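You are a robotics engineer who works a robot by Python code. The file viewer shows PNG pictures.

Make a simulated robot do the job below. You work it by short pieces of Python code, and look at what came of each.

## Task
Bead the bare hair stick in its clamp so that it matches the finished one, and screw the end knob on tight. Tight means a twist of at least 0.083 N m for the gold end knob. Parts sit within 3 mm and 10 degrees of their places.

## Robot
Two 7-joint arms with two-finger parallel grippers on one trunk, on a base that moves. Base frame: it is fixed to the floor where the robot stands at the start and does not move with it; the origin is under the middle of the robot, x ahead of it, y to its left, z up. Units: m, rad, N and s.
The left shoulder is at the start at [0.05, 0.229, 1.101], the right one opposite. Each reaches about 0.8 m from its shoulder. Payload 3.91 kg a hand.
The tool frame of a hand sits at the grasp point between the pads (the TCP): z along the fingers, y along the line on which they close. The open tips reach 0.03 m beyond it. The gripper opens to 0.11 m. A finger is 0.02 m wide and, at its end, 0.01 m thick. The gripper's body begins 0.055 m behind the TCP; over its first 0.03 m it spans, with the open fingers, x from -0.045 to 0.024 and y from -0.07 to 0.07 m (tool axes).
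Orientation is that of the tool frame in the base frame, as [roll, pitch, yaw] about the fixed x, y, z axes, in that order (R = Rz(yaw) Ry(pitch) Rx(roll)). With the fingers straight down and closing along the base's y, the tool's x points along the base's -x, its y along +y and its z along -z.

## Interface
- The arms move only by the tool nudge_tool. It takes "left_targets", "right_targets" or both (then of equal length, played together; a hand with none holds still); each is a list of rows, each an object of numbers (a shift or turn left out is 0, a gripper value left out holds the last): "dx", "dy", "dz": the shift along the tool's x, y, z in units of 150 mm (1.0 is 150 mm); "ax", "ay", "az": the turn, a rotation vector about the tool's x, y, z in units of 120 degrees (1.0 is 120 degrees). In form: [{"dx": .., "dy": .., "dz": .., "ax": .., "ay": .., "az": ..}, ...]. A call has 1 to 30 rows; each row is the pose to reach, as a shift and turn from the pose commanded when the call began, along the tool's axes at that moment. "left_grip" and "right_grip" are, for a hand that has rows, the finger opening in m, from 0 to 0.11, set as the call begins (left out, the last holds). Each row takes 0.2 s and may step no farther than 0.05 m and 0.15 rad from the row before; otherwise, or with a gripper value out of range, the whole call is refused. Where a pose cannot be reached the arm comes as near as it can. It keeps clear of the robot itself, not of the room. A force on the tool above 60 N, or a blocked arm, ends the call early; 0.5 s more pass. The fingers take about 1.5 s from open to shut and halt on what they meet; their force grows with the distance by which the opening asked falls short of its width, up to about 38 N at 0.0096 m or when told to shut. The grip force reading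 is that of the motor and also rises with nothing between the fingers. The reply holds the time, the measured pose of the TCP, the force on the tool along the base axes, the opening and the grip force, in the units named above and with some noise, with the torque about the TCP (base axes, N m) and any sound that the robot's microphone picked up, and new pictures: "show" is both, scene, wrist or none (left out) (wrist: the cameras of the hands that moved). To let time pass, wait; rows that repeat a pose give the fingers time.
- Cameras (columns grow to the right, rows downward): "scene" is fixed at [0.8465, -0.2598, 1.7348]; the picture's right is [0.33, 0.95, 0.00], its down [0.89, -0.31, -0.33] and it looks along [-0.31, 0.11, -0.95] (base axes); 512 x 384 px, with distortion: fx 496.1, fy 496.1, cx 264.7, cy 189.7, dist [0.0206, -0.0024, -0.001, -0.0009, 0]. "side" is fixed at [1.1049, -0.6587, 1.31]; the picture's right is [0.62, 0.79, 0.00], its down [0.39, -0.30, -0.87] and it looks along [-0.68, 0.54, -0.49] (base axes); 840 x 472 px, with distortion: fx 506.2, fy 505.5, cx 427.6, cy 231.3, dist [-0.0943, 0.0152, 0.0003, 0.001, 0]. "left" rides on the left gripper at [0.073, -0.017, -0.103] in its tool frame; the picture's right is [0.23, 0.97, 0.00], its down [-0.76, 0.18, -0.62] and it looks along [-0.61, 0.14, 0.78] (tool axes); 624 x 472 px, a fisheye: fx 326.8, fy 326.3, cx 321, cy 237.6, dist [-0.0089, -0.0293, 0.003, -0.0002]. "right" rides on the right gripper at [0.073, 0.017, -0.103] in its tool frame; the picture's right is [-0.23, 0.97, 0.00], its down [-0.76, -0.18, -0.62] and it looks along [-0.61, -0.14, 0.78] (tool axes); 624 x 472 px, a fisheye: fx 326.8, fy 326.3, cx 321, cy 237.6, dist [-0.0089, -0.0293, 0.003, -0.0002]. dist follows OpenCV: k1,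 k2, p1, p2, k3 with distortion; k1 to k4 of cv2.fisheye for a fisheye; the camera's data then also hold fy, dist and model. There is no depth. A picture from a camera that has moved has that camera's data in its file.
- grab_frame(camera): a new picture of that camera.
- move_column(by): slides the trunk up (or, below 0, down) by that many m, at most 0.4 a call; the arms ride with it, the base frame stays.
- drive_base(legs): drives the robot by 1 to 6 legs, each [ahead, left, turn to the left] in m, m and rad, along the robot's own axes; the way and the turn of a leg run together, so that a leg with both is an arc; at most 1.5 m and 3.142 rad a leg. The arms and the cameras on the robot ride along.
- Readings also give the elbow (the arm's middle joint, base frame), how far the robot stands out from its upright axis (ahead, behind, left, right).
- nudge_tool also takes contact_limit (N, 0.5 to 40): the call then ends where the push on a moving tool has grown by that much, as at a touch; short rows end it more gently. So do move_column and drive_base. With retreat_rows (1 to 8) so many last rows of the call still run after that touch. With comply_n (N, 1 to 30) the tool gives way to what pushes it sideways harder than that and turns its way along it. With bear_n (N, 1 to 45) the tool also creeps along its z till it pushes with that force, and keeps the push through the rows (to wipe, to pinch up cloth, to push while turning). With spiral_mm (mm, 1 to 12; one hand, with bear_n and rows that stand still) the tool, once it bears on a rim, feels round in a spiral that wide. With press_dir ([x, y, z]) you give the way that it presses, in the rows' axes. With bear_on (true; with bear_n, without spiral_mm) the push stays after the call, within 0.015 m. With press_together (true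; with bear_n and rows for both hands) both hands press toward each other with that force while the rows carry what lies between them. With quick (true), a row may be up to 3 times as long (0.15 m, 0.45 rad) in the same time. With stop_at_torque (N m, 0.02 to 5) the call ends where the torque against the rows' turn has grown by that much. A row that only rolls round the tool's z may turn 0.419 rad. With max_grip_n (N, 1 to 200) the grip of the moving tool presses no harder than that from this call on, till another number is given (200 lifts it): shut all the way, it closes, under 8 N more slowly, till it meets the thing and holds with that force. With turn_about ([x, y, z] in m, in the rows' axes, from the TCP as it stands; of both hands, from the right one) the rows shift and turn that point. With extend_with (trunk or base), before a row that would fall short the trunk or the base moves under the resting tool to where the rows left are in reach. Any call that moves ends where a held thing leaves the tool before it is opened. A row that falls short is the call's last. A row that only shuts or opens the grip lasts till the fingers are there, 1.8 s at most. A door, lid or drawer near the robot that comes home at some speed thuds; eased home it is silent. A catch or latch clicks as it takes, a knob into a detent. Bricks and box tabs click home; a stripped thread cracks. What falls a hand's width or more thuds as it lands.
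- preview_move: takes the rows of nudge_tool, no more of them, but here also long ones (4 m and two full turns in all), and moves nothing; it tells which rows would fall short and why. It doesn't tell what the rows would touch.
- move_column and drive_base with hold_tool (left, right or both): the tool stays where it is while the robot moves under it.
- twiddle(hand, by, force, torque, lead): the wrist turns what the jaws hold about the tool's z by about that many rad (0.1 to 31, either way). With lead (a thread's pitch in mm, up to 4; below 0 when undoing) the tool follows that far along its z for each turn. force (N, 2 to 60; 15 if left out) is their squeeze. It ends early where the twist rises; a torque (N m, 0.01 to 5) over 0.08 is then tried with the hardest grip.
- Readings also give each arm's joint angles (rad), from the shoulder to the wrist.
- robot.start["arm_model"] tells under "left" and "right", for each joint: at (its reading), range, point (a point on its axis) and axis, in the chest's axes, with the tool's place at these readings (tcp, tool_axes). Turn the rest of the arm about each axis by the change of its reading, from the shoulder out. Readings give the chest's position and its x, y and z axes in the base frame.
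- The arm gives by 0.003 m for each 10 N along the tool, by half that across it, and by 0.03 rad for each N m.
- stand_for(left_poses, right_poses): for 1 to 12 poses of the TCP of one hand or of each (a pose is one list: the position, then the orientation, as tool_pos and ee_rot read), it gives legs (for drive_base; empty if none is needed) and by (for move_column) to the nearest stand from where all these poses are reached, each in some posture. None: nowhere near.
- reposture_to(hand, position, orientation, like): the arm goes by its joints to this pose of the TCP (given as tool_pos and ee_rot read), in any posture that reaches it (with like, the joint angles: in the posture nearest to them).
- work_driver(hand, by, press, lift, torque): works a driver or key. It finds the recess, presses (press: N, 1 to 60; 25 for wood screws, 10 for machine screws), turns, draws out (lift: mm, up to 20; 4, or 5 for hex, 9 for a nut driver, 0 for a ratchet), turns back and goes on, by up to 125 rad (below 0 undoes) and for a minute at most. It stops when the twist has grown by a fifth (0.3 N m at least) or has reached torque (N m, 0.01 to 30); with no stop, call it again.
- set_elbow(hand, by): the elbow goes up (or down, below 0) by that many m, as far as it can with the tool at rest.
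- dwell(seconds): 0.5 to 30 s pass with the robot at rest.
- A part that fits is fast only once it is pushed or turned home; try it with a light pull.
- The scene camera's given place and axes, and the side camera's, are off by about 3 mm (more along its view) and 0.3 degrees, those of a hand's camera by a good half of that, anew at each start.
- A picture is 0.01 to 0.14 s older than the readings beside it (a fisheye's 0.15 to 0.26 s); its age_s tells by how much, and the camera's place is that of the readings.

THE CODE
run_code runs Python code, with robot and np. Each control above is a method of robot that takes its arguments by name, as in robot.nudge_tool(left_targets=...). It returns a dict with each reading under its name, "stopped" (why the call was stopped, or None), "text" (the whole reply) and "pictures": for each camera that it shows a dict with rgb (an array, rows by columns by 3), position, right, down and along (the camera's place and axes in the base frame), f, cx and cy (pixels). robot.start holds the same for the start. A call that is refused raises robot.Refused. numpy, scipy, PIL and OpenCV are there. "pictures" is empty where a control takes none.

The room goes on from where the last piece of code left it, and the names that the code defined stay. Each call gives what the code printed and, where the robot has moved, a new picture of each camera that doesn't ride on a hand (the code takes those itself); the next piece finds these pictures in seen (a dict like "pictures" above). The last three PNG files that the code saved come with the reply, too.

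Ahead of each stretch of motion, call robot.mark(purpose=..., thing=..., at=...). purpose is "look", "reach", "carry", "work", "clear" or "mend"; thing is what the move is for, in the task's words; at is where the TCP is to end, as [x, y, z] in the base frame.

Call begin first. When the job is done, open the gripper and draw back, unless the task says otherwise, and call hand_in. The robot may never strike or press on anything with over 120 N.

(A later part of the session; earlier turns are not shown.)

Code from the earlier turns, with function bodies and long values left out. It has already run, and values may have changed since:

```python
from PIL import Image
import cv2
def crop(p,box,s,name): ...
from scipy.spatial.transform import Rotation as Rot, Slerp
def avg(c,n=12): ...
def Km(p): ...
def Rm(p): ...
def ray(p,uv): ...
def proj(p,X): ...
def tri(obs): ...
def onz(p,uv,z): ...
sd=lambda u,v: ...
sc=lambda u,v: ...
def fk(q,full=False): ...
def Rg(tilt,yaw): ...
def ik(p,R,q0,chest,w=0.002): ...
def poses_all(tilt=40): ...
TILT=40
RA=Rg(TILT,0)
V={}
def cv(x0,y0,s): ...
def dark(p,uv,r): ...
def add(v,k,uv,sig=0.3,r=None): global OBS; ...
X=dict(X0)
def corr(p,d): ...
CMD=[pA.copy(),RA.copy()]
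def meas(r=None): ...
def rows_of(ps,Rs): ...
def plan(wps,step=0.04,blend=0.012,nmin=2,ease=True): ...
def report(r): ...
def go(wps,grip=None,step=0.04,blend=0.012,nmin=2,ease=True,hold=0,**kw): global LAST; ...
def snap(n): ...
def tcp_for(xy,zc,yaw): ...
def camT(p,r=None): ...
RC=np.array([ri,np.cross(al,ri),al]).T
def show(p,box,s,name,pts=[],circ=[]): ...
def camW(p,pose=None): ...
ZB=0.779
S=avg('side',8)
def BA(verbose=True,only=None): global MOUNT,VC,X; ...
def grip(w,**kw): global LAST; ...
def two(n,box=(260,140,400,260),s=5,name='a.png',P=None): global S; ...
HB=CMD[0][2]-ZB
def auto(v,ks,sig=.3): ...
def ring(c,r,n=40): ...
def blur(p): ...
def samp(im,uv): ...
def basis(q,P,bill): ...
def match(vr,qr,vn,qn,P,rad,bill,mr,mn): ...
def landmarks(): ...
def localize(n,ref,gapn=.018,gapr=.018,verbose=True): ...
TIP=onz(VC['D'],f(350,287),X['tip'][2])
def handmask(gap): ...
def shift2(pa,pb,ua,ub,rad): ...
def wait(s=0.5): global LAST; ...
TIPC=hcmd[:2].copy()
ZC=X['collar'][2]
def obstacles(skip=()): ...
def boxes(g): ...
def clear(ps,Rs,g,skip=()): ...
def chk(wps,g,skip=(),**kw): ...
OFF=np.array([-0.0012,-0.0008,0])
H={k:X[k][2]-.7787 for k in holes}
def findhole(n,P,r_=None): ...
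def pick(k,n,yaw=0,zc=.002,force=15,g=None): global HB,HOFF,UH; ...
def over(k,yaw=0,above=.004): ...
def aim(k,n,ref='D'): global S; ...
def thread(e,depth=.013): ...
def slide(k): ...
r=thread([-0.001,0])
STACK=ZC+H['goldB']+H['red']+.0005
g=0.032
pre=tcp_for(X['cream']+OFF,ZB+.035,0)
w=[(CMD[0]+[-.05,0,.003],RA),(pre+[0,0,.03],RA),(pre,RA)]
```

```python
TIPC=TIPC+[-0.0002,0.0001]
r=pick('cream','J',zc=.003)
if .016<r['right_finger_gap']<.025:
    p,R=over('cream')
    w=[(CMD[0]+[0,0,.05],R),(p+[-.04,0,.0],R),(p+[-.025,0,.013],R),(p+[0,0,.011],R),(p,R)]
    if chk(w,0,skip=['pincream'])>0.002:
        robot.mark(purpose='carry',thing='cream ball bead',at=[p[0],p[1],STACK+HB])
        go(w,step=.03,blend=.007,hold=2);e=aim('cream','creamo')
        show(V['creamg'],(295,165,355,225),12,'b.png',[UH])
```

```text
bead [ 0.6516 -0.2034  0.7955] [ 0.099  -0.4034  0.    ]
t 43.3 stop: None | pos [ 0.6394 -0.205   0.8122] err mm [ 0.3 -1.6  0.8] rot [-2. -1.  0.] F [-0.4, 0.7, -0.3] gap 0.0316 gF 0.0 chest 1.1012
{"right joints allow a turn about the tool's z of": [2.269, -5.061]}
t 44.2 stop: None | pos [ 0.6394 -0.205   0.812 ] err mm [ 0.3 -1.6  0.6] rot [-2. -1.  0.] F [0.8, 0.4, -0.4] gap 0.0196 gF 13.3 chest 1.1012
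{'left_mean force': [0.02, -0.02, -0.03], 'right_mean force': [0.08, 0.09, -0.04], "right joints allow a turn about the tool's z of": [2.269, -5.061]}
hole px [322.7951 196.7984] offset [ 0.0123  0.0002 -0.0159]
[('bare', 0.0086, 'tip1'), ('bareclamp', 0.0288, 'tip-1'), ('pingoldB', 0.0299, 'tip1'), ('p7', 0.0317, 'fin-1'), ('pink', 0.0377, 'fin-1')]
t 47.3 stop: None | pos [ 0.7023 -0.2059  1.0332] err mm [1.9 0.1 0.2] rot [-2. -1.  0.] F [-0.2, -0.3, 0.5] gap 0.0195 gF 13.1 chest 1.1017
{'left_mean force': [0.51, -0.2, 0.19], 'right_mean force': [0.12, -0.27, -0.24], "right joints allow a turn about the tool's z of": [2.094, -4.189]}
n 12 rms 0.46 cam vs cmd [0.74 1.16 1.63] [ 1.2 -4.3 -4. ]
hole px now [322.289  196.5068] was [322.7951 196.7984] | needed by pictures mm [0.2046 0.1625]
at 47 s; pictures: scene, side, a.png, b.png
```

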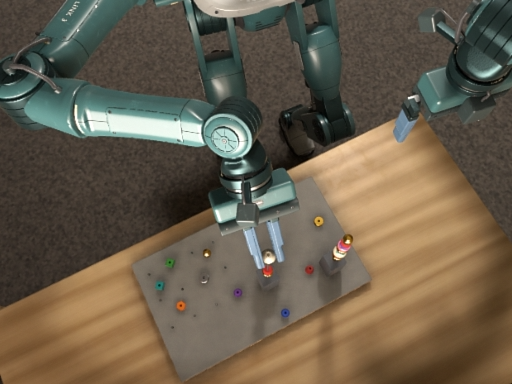

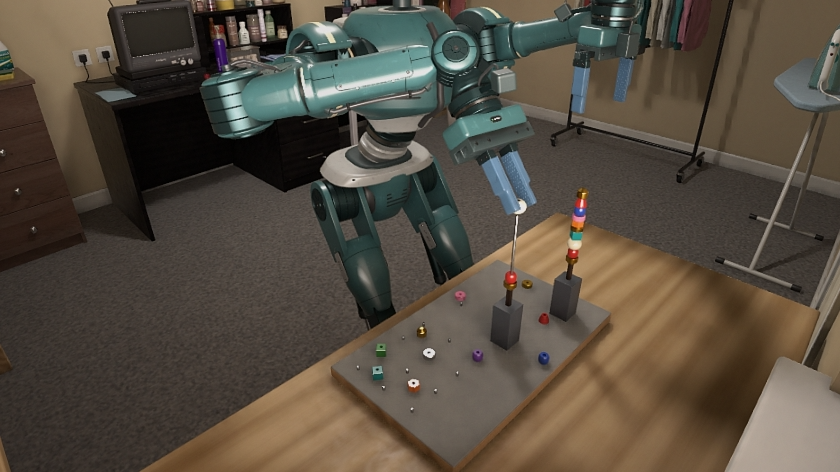

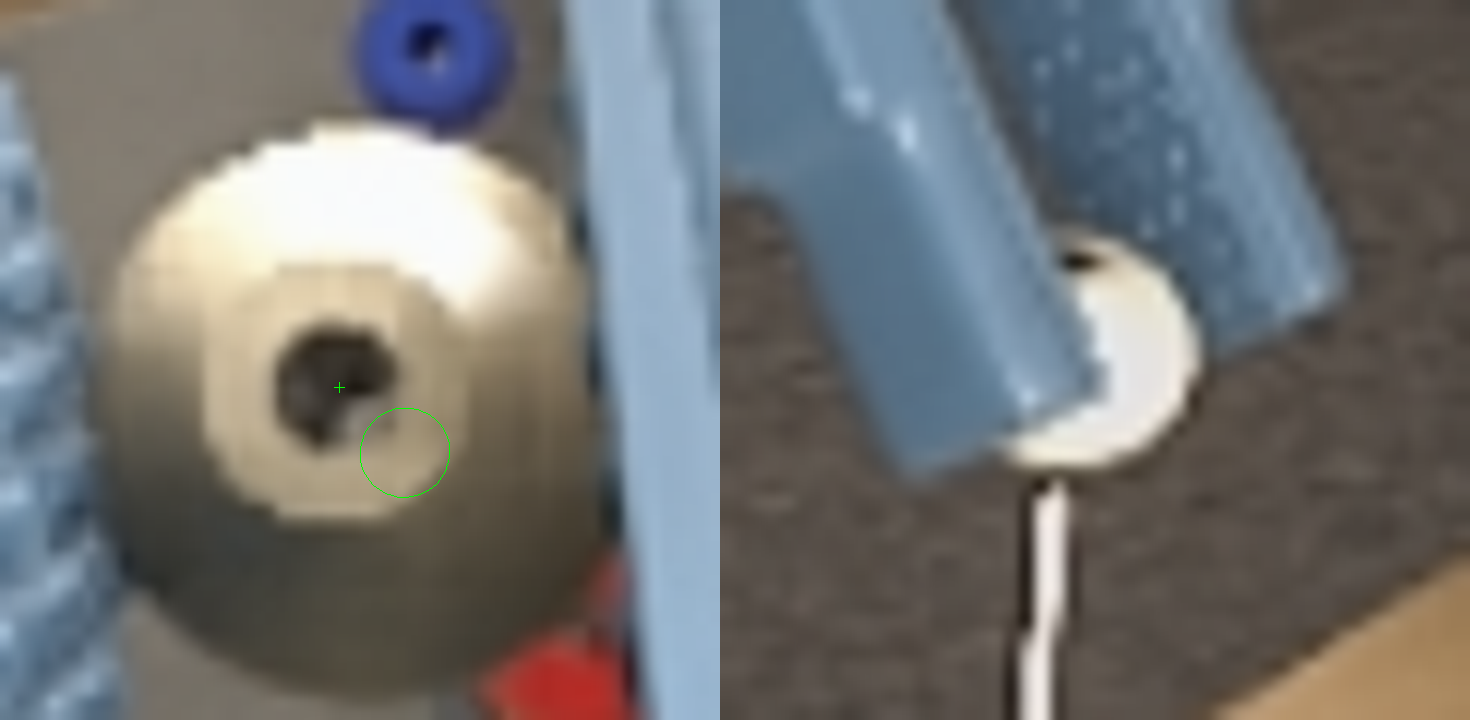

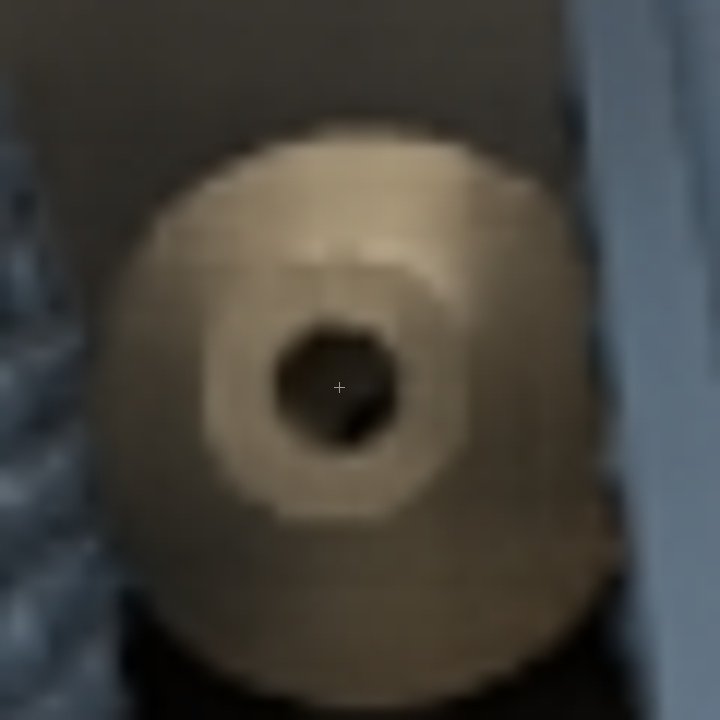

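```python
r=thread([-0.0002,-0.0001])
if not r['stopped']: slide('cream')
else: print(r['text']);wait();e=aim('cream','creamo3')
def topview(n,P,half=.016,N=480,q=None):
    q=q or VC[n];g=np.mgrid[1:-1:N*1j,1:-1:N*1j].reshape(2,-1).T*half
    uv=proj(q,np.array(P)+np.c_[g,0*g[:,0]]).reshape(N,N,2).astype(np.float32)
    return cv2.remap(V[n]['rgb'],uv[...,0],uv[...,1],cv2.INTER_CUBIC)
Image.fromarray(np.vstack([np.hstack([topview(n,X[k]) for n in('B','C','D')]) for k in('teal','orange')])).save('b.png')
z_cube=ZC+H['goldB']+H['red']+H['cream']+.001;z_hex=z_cube+H['teal']+H['goldB']+.0005
Image.fromarray(np.vstack([np.hstack([topview(n,np.r_[X['knobF'][:2],z]) for n in('A','D','G')]) for z in(z_cube,z_hex)])).save('c.png')
```

```text
t 49.7 stop: None | pos [ 0.7003 -0.2067  1.0201] err mm [ 0.1 -0.6  0.1] rot [-2. -1.  2.] F [0.1, 0.9, 0.1] gap 0.0195 gF 13.1 chest 1.1017
{"right joints allow a turn about the tool's z of": [2.618, -4.189]}
t 53.5 stop: None | pos [ 0.7009 -0.206   0.9367] err mm [ 0.7  0.1 -0.1] rot [-2. -1.  0.] F [0.5, 0.0, -1.7] gap 0.0195 gF 12.9 chest 1.1008
{"right joints allow a turn about the tool's z of": [2.618, -4.538]}
side box 484 239
at 54 s; pictures: scene, side, a.png, b.png, c.png
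```

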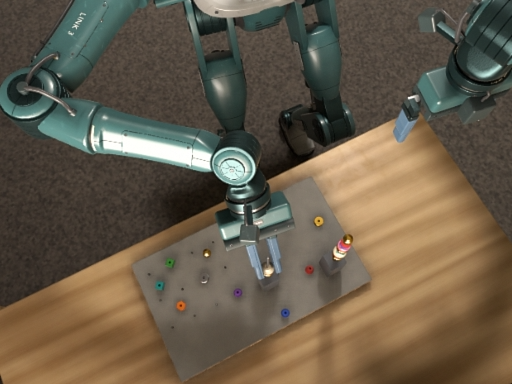

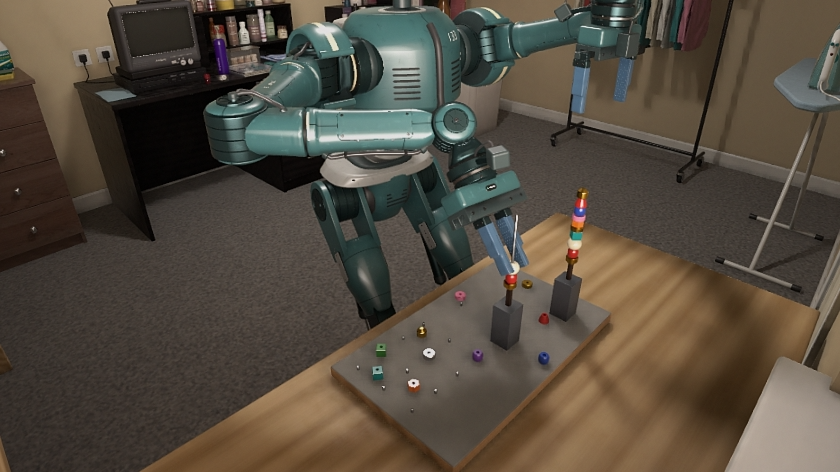

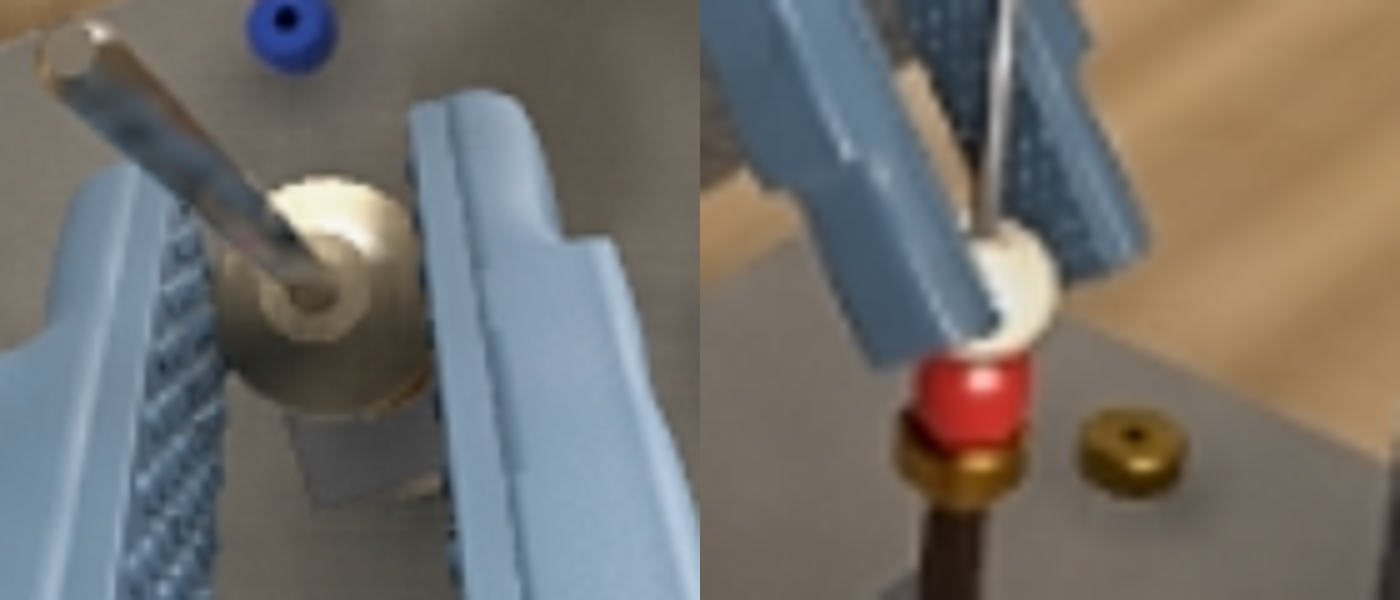

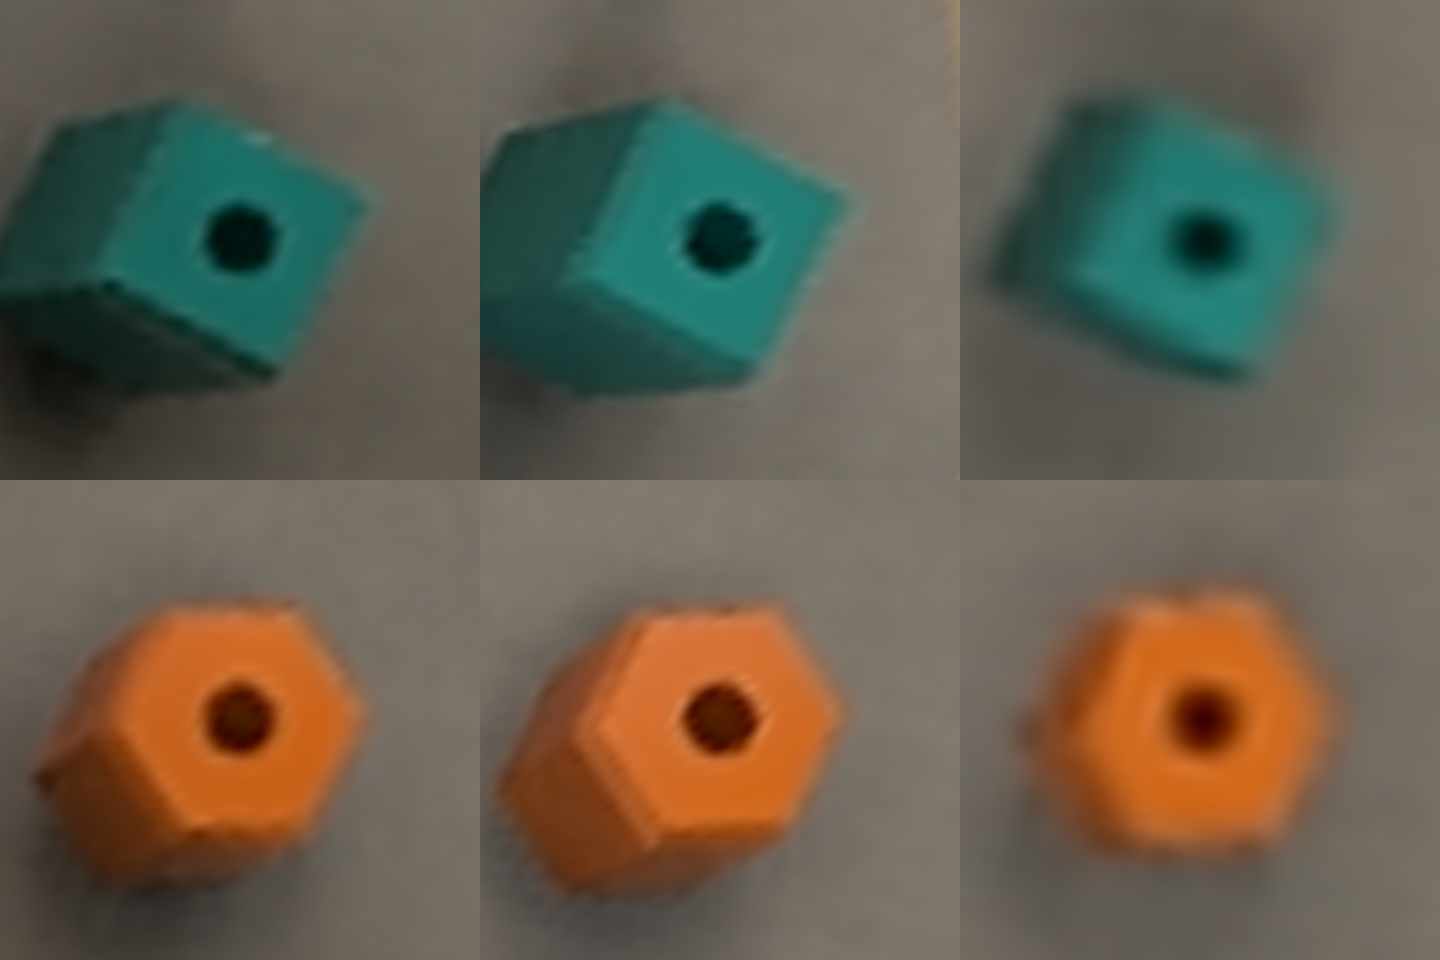

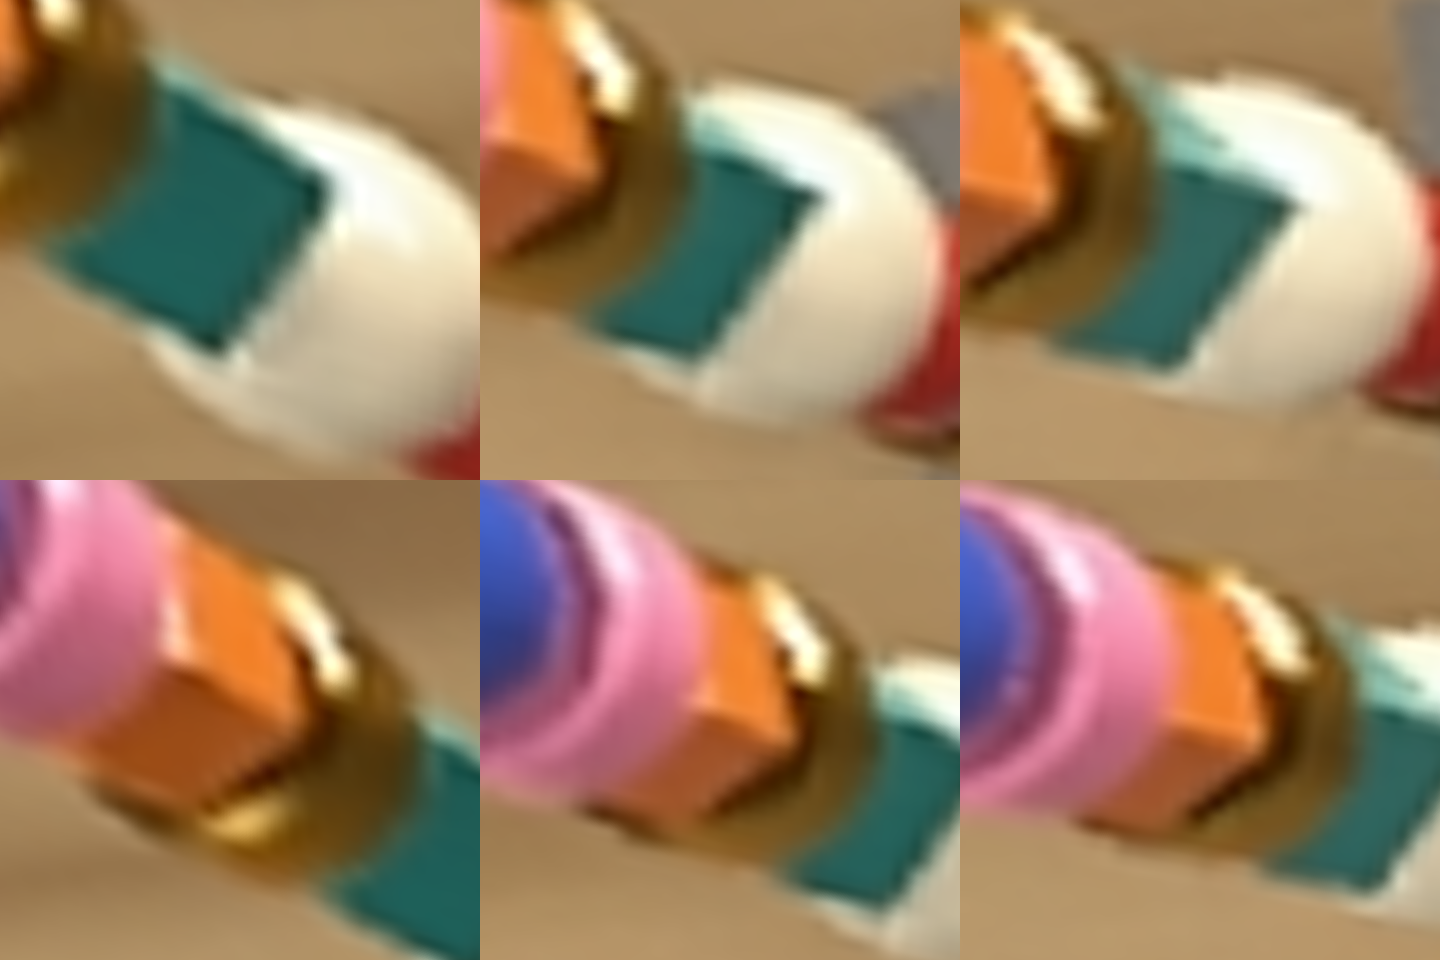

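```python
STACK+=H['cream']+.0003
g=0.029;yaw=-29;R=Rg(TILT,yaw)
print('pin',onz(VC['B'],cv(0,0,2)(1167,425),.782))
pre=tcp_for(X['teal']+OFF,ZB+.035,yaw)
w=[(CMD[0]+[-.045,0,.003],RA),(pre+[0,0.005,.035],R),(pre,R)]
if chk(w,g,skip=['teal'])>0.002:
    robot.mark(purpose='clear',thing='cream ball bead',at=list(CMD[0]))
    grip(g)
    robot.mark(purpose='reach',thing='teal cube bead',at=list(tcp_for(X['teal']+OFF,ZB+.002,yaw)))
    go(w,step=0.03,hold=1)
    snap('K');two('K');crop(V['K'],(0,0,624,472),2,'b.png');crop(S,(480,180,610,320),8,'c.png');print(findhole('K',X['teal']+OFF),X['teal']+OFF)
```

```text
pin [ 0.6276 -0.4143  0.782 ]
[('bare', 0.0024, 'tip-1'), ('p4', 0.0344, 'tip-1'), ('orange', 0.0391, 'tip-1'), ('p5', 0.0398, 'tip-1'), ('green', 0.0411, 'tip-1')]
t 54.1 stop: None | pos [ 0.7009 -0.206   0.9367] err mm [ 0.7  0.1 -0.1] rot [-2. -1.  0.] F [0.4, 0.2, -0.3] gap 0.0286 gF 0.1 chest 1.1008
{'left_mean force': [-0.21, -0.06, -0.18], 'right_mean force': [-0.66, -0.01, -0.33], "right joints allow a turn about the tool's z of": [2.618, -4.538]}
t 57.1 stop: None | pos [ 0.6449 -0.3955  0.8427] err mm [ 0.5  0.  -0.7] rot [ 3. -0. -3.] F [0.4, 0.3, 0.2] gap 0.0286 gF 0.1 chest 1.1015
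{"right joints allow a turn about the tool's z of": [1.571, -4.712]}
side box 345 327
(array([329.8018, 204.477 ]), array([ 0.6565, -0.4008,  0.792 ])) [ 0.6554 -0.4016  0.792 ]
at 57 s; pictures: scene, side, a.png, b.png, c.png
```

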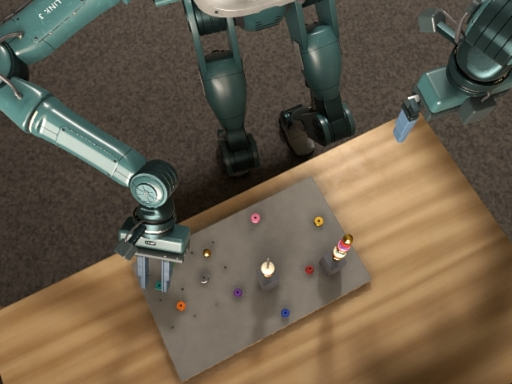

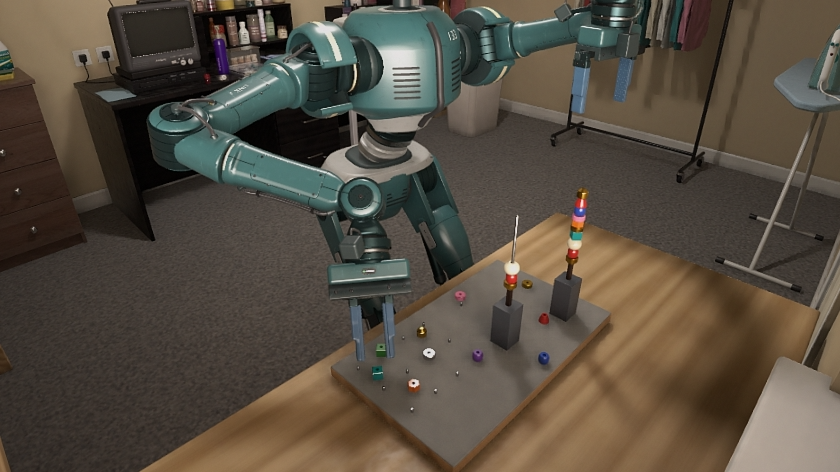

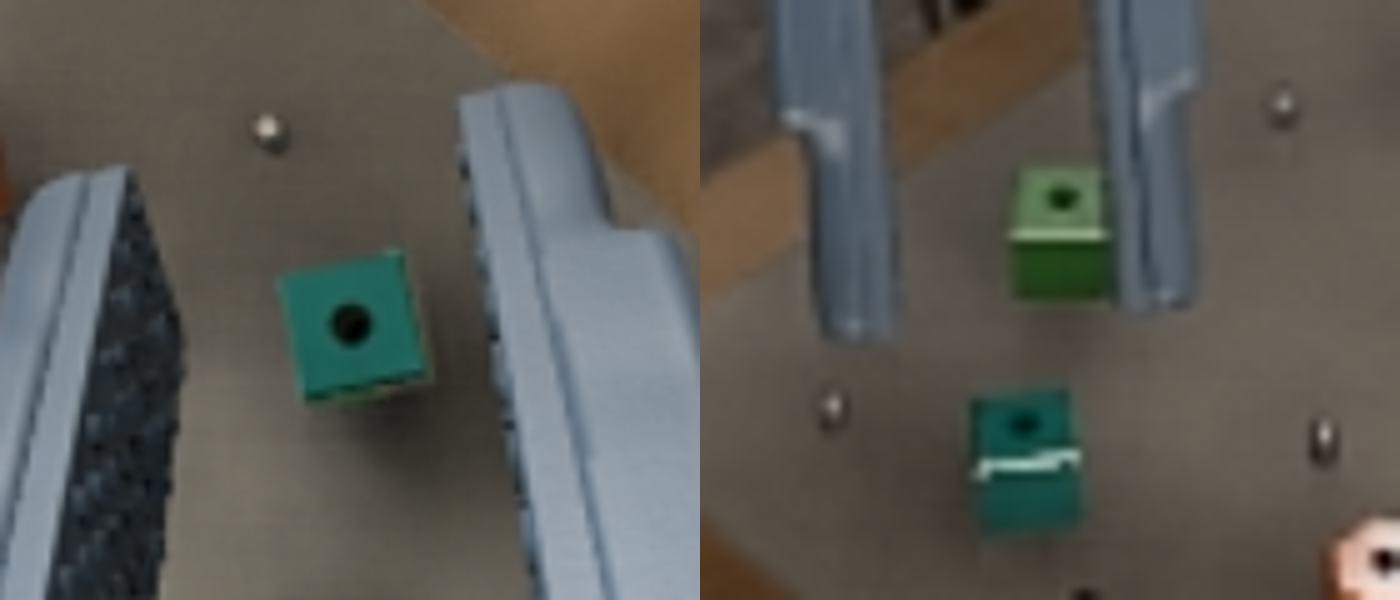

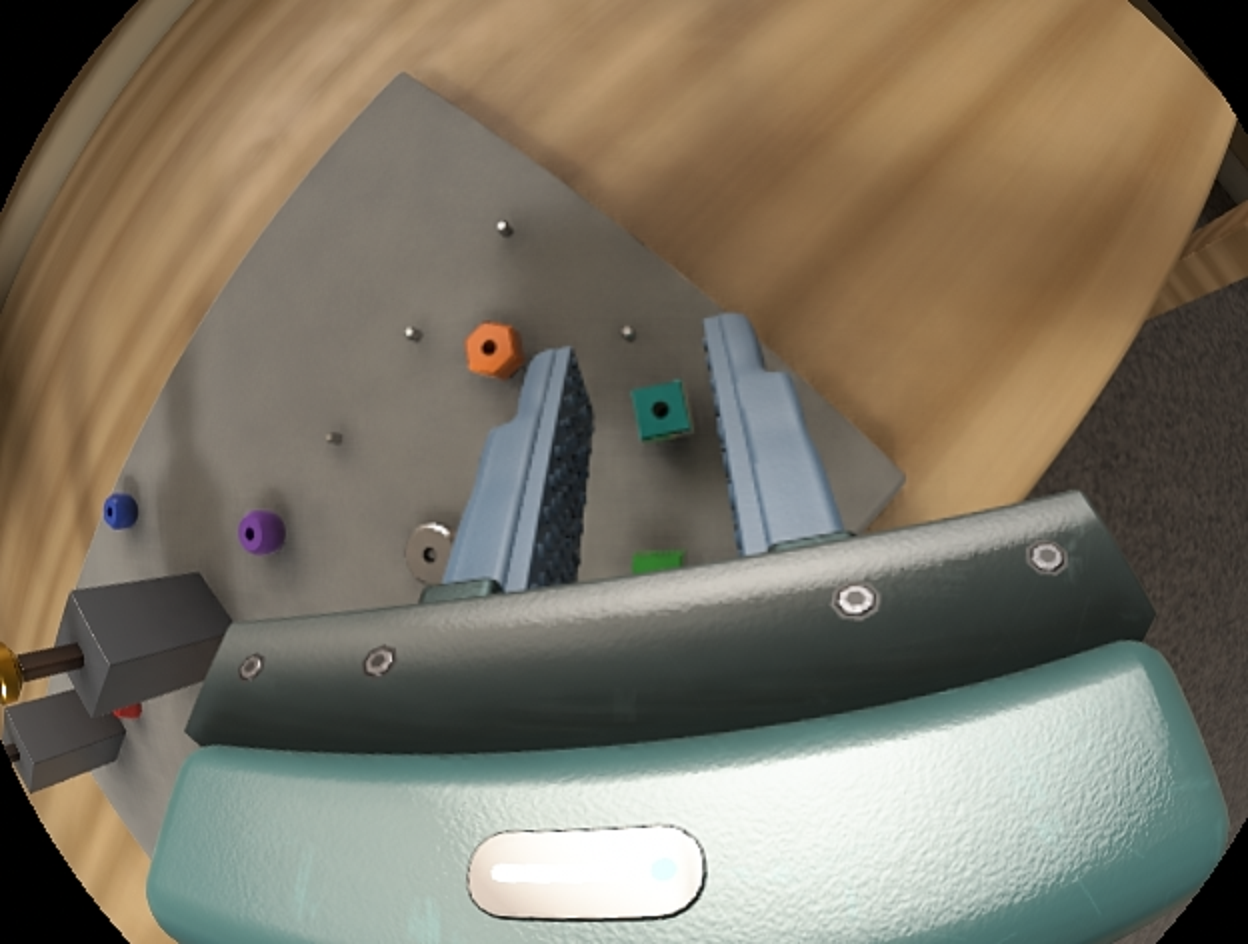

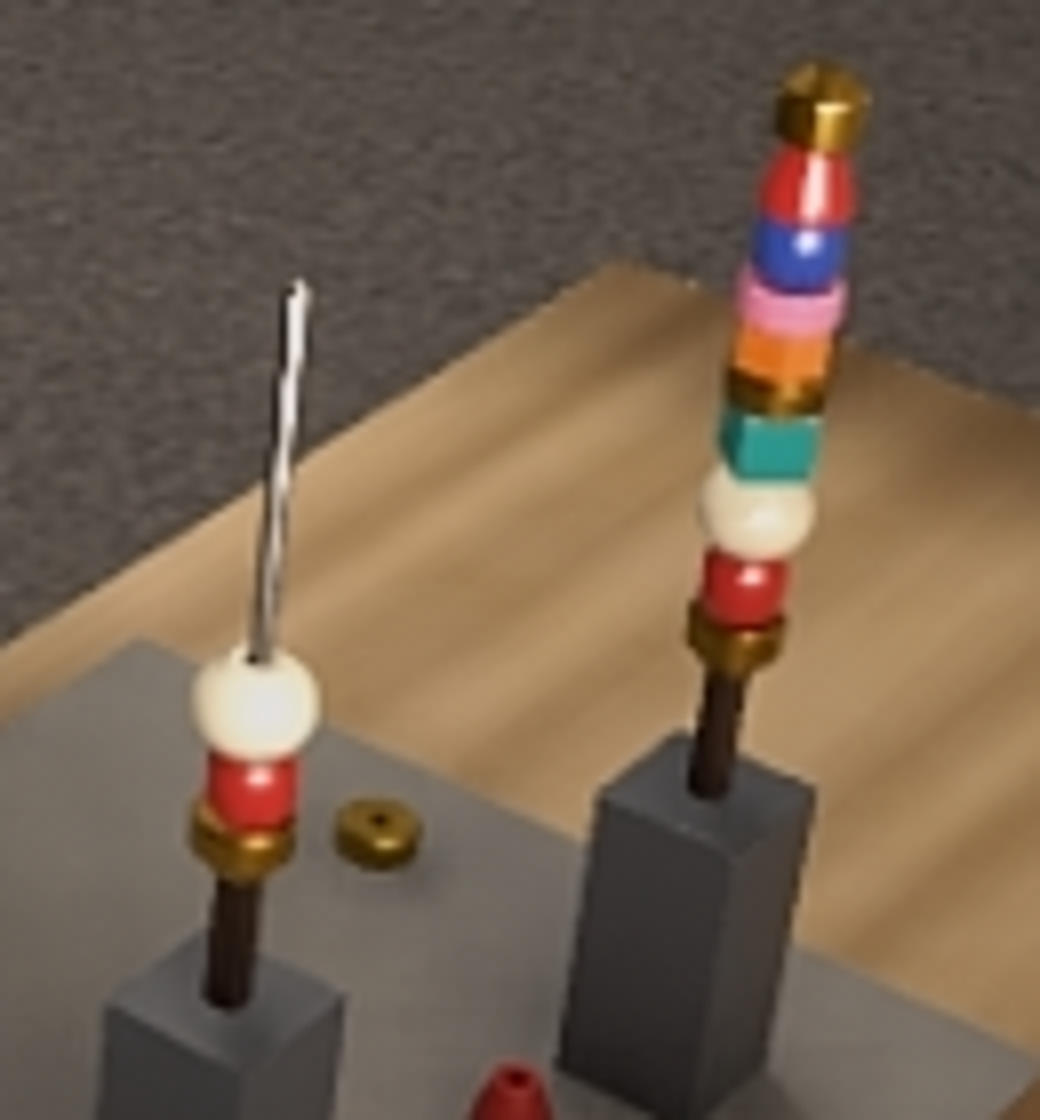

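```python
r=pick('teal','K',yaw=-29,zc=.0025)
if .011<r['right_finger_gap']<.017:
    p,R=over('teal',-35);p+=[.0005,.0005,0]
    w=[(CMD[0]+[0,0,.05],CMD[1]),(p+[-.03,-.06,.0],R),(p+[-.015,-.025,.013],R),(p+[0,0,.011],R),(p,R)]
    if chk(w,0,skip=['pinteal'])>0.002:
        robot.mark(purpose='carry',thing='teal cube bead',at=[p[0],p[1],STACK+HB])
        go(w,step=.03,blend=.007,hold=2);e=aim('teal','tealo')
        crop(V['tealo'],(0,0,624,472),2,'b.png');localize('tealo','D');
```

```text
bead [ 0.6565 -0.4008  0.792 ] [1.1152 0.7292 0.    ]
t 58.9 stop: None | pos [ 0.645  -0.3943  0.8099] err mm [-0.6  0.5 -1. ] rot [ 3. -0. -3.] F [-0.1, -0.1, 0.3] gap 0.0286 gF 0.0 chest 1.1007
{"right joints allow a turn about the tool's z of": [1.571, -4.887]}
t 60.0 stop: None | pos [ 0.645  -0.3943  0.8102] err mm [-0.6  0.5 -0.7] rot [ 4. -1. -2.] F [-0.5, -0.4, 0.1] gap 0.0135 gF 14.3 chest 1.1007
{'left_mean force': [-0.06, -0.2, -0.11], 'right_mean force': [0.16, -0.02, 0.1], "right joints allow a turn about the tool's z of": [1.571, -4.887]}
hole px [323.7624 198.4421] offset [ 0.0106 -0.0056 -0.0189]
[('bare', 0.0081, 'tip1'), ('p5', 0.016, 'tip-1'), ('green', 0.0213, 'fin-1'), ('p4', 0.0303, 'tip-1'), ('orange', 0.0314, 'tip-1')]
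t 63.5 stop: None | pos [ 0.7033 -0.1982  1.0321] err mm [ 0.   0.4 -0.4] rot [ 0. -0.  0.] F [0.3, -0.2, -0.5] gap 0.0134 gF 14.4 chest 1.1001
{'left_mean force': [0.23, -0.15, 0.06], 'right_mean force': [0.44, 0.42, 0.13], "right joints allow a turn about the tool's z of": [1.571, -4.712]}
n 9 rms 0.44 cam vs cmd [-0.46  1.72  0.  ] [ 0.7 -4.8  3.8]
hole px now [322.3813 196.7087] was [323.7624 198.4421] | needed by pictures mm [ 0.894  -1.0489]
silver(-0.2,-0.3|0.86) orange(0.1,-0.1|0.98) p1(-0.1,0.2|0.95) p2(-0.0,0.3|0.98) p3(-0.2,0.1|0.98) p4(-0.1,0.4|0.98) p5(0.5,0.1|0.95) p6(0.0,-0.5|0.94) c4(-0.3,-0.2|0.97)
n 9 rms 0.44 cam vs cmd [-0.46  1.72  0.  ] [ 0.7 -4.8  3.8]
at 64 s; pictures: scene, side, a.png, b.png
```

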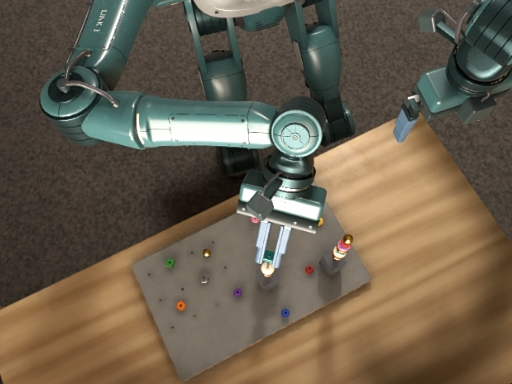

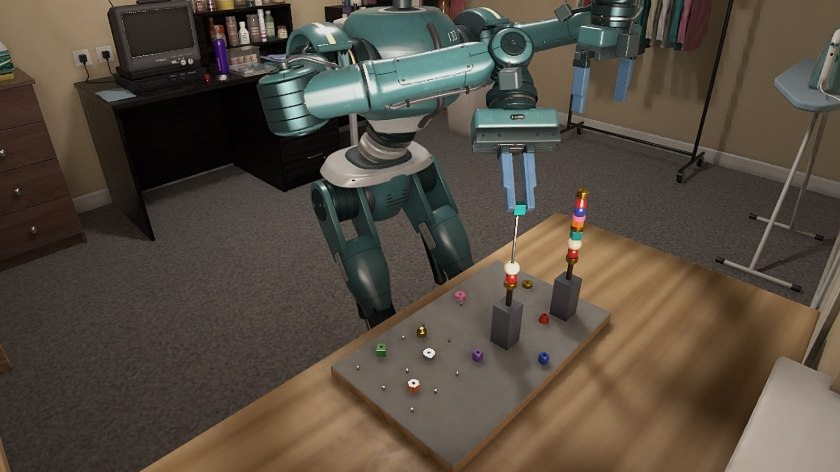

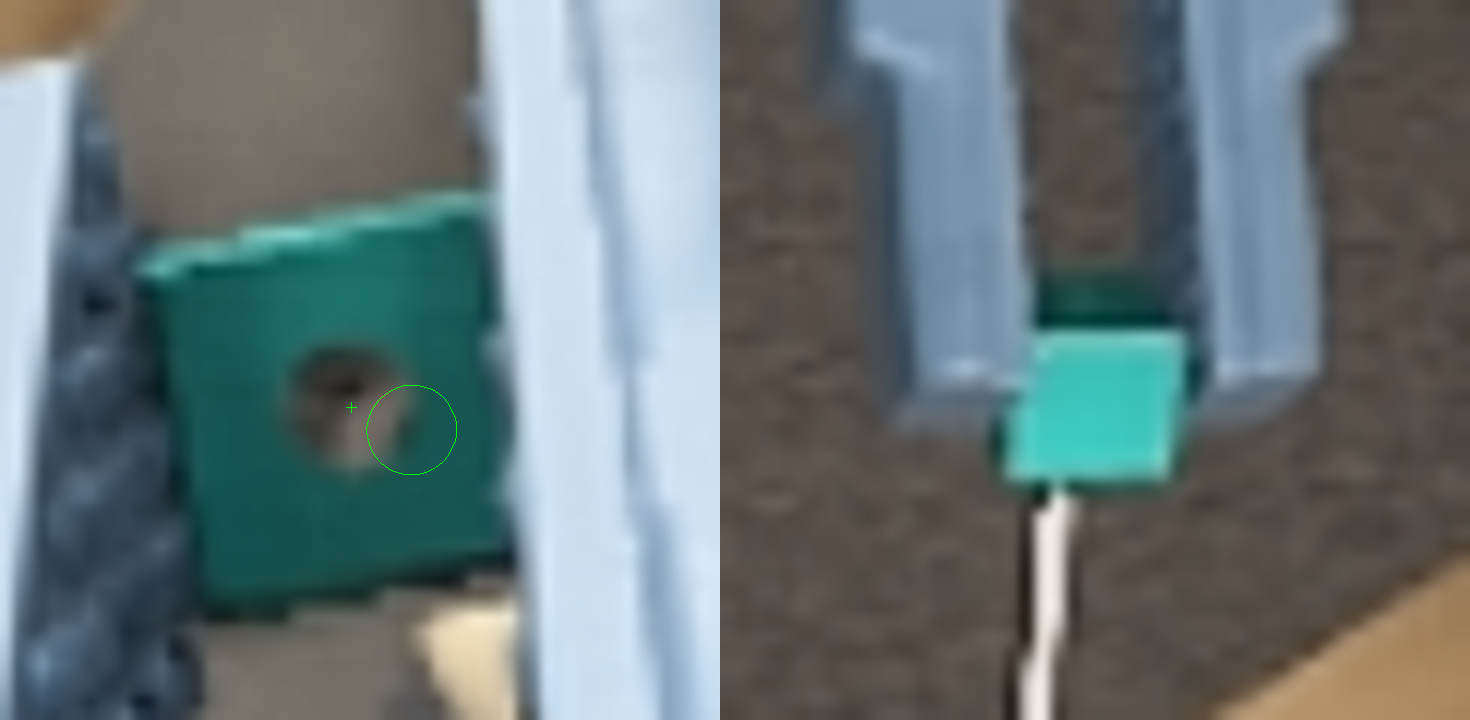

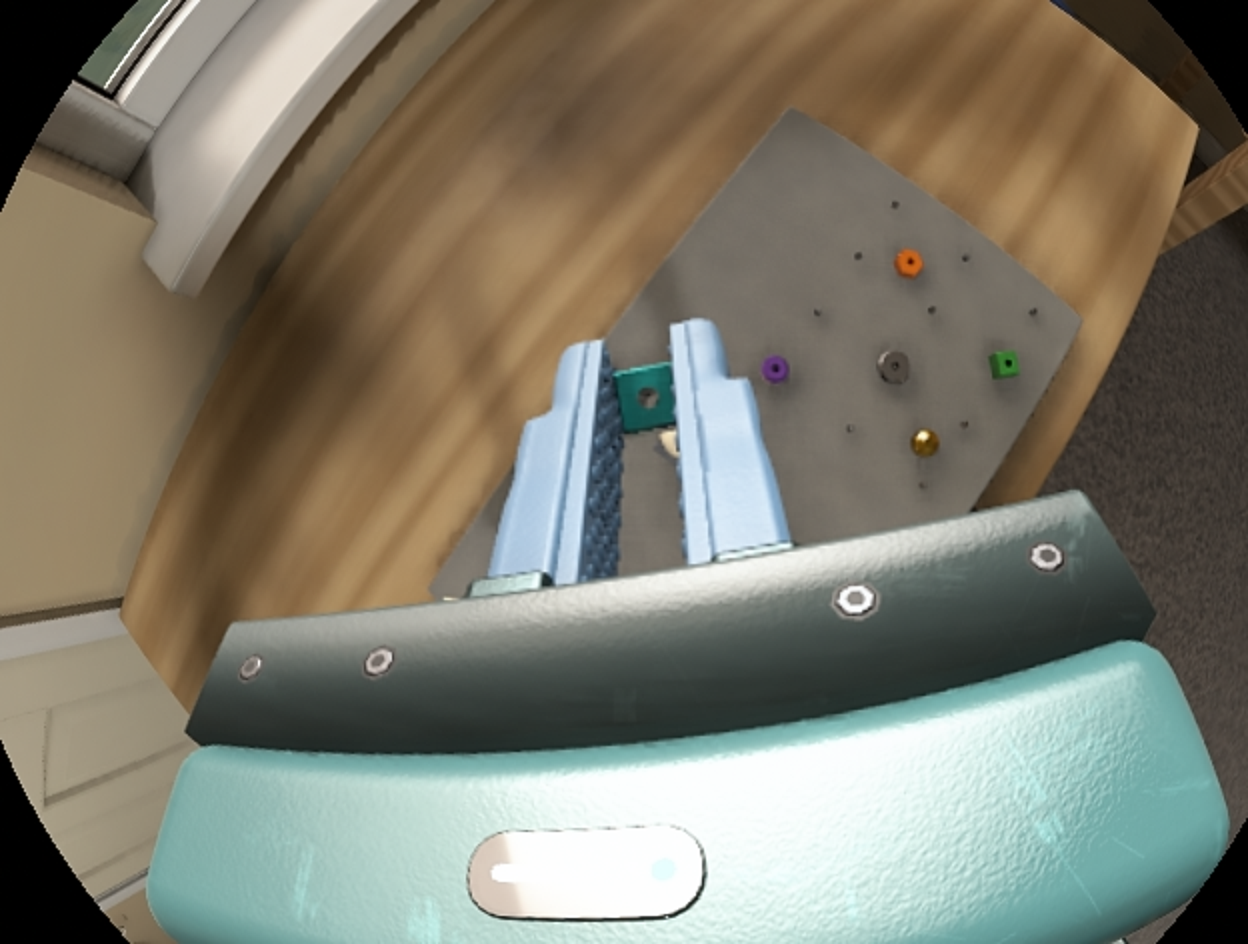

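```python
SC=avg('scene',16);S=avg('side',16)
ztop=CMD[0][2]-HB+H['teal']-.0005
def sq(c,a,yaw):
    t=np.radians(yaw+45+90*np.arange(4));return np.array(c)+a/np.sqrt(2)*np.c_[np.cos(t),np.sin(t),0*t]
c=np.r_[TIP[:2],ztop];cb=c-[0,0,H['teal']]
im1=show(SC,(255,243,285,278),22,'a.png',[proj(VC['scene'],c)],[proj(VC['scene'],sq(c,.0137,-35)),proj(VC['scene'],ring(np.r_[TIP[:2],.912],.0105))])
im2=show(S,(503,192,533,227),22,'a.png',[proj(VC['side'],TIP)],[proj(VC['side'],sq(c,.0137,-35)),proj(VC['side'],sq(cb,.0137,-35))])
Image.fromarray(np.hstack([im1,im2])).save('a.png')
u=dark(SC,proj(VC['scene'],c),2.3);print((TIP-onz(VC['scene'],u,ztop))*1e3)
q=VC['tealo']
show(V['tealo'],(305,180,355,235),18,'b.png',[],[proj(q,ring(np.r_[TIP[:2],.912],.0105))]);
```

```text
[  0.9201  -2.3304 -16.842 ]
at 64 s; pictures: a.png, b.png
```

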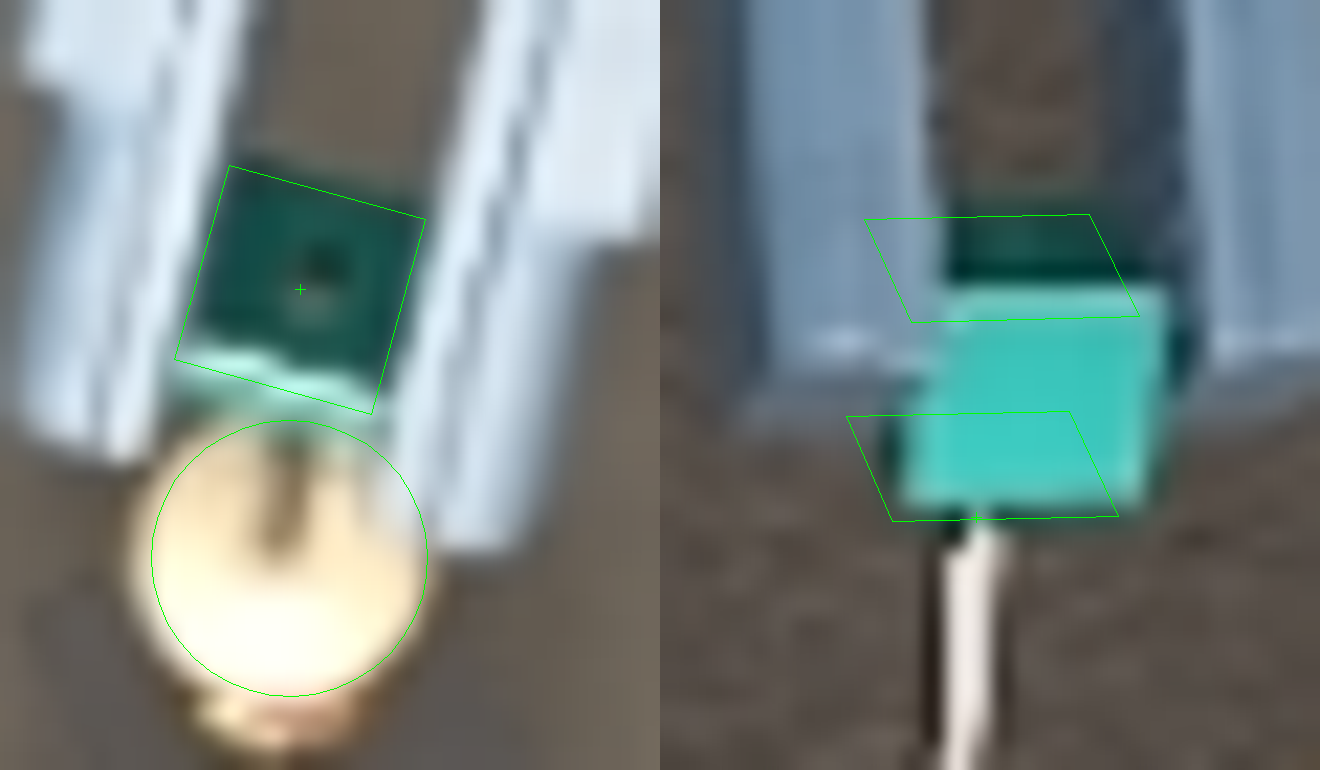

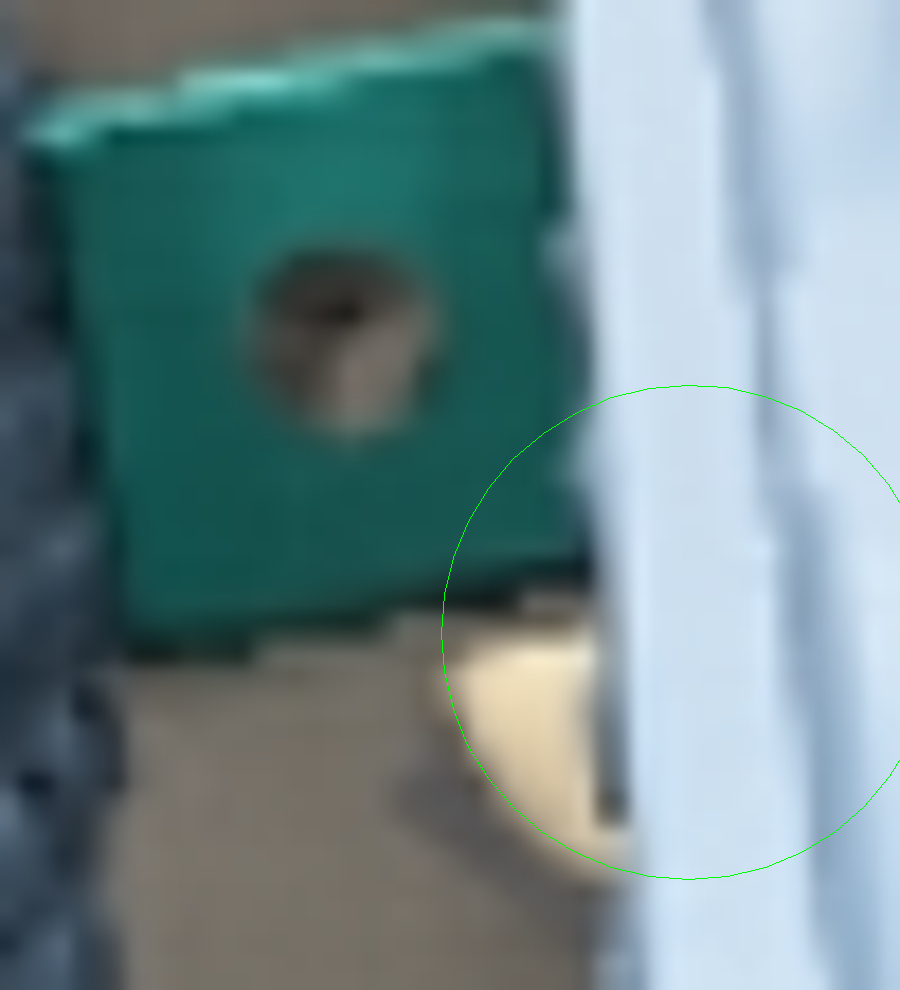

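```python
r=thread([0.0002,-0.001])
if not r['stopped']: slide('teal')
else: print(r['text']);wait();e=aim('teal','tealo3')
```

```text
t 65.7 stop: None | pos [ 0.7041 -0.1993  1.0206] err mm [0.6 0.3 1.1] rot [ 0. -0.  0.] F [-0.3, 0.8, 0.2] gap 0.0134 gF 14.1 chest 1.1001
{"right joints allow a turn about the tool's z of": [1.571, -4.712]}
t 68.7 stop: None | pos [ 0.7047 -0.2     0.955 ] err mm [ 1.2 -0.4  1.6] rot [ 1. -1.  2.] F [0.0, 0.8, 1.2] gap 0.0134 gF 14.5 chest 1.1014
{"right joints allow a turn about the tool's z of": [1.745, -4.887]}
side box 482 230
at 69 s; pictures: scene, side, a.png
```

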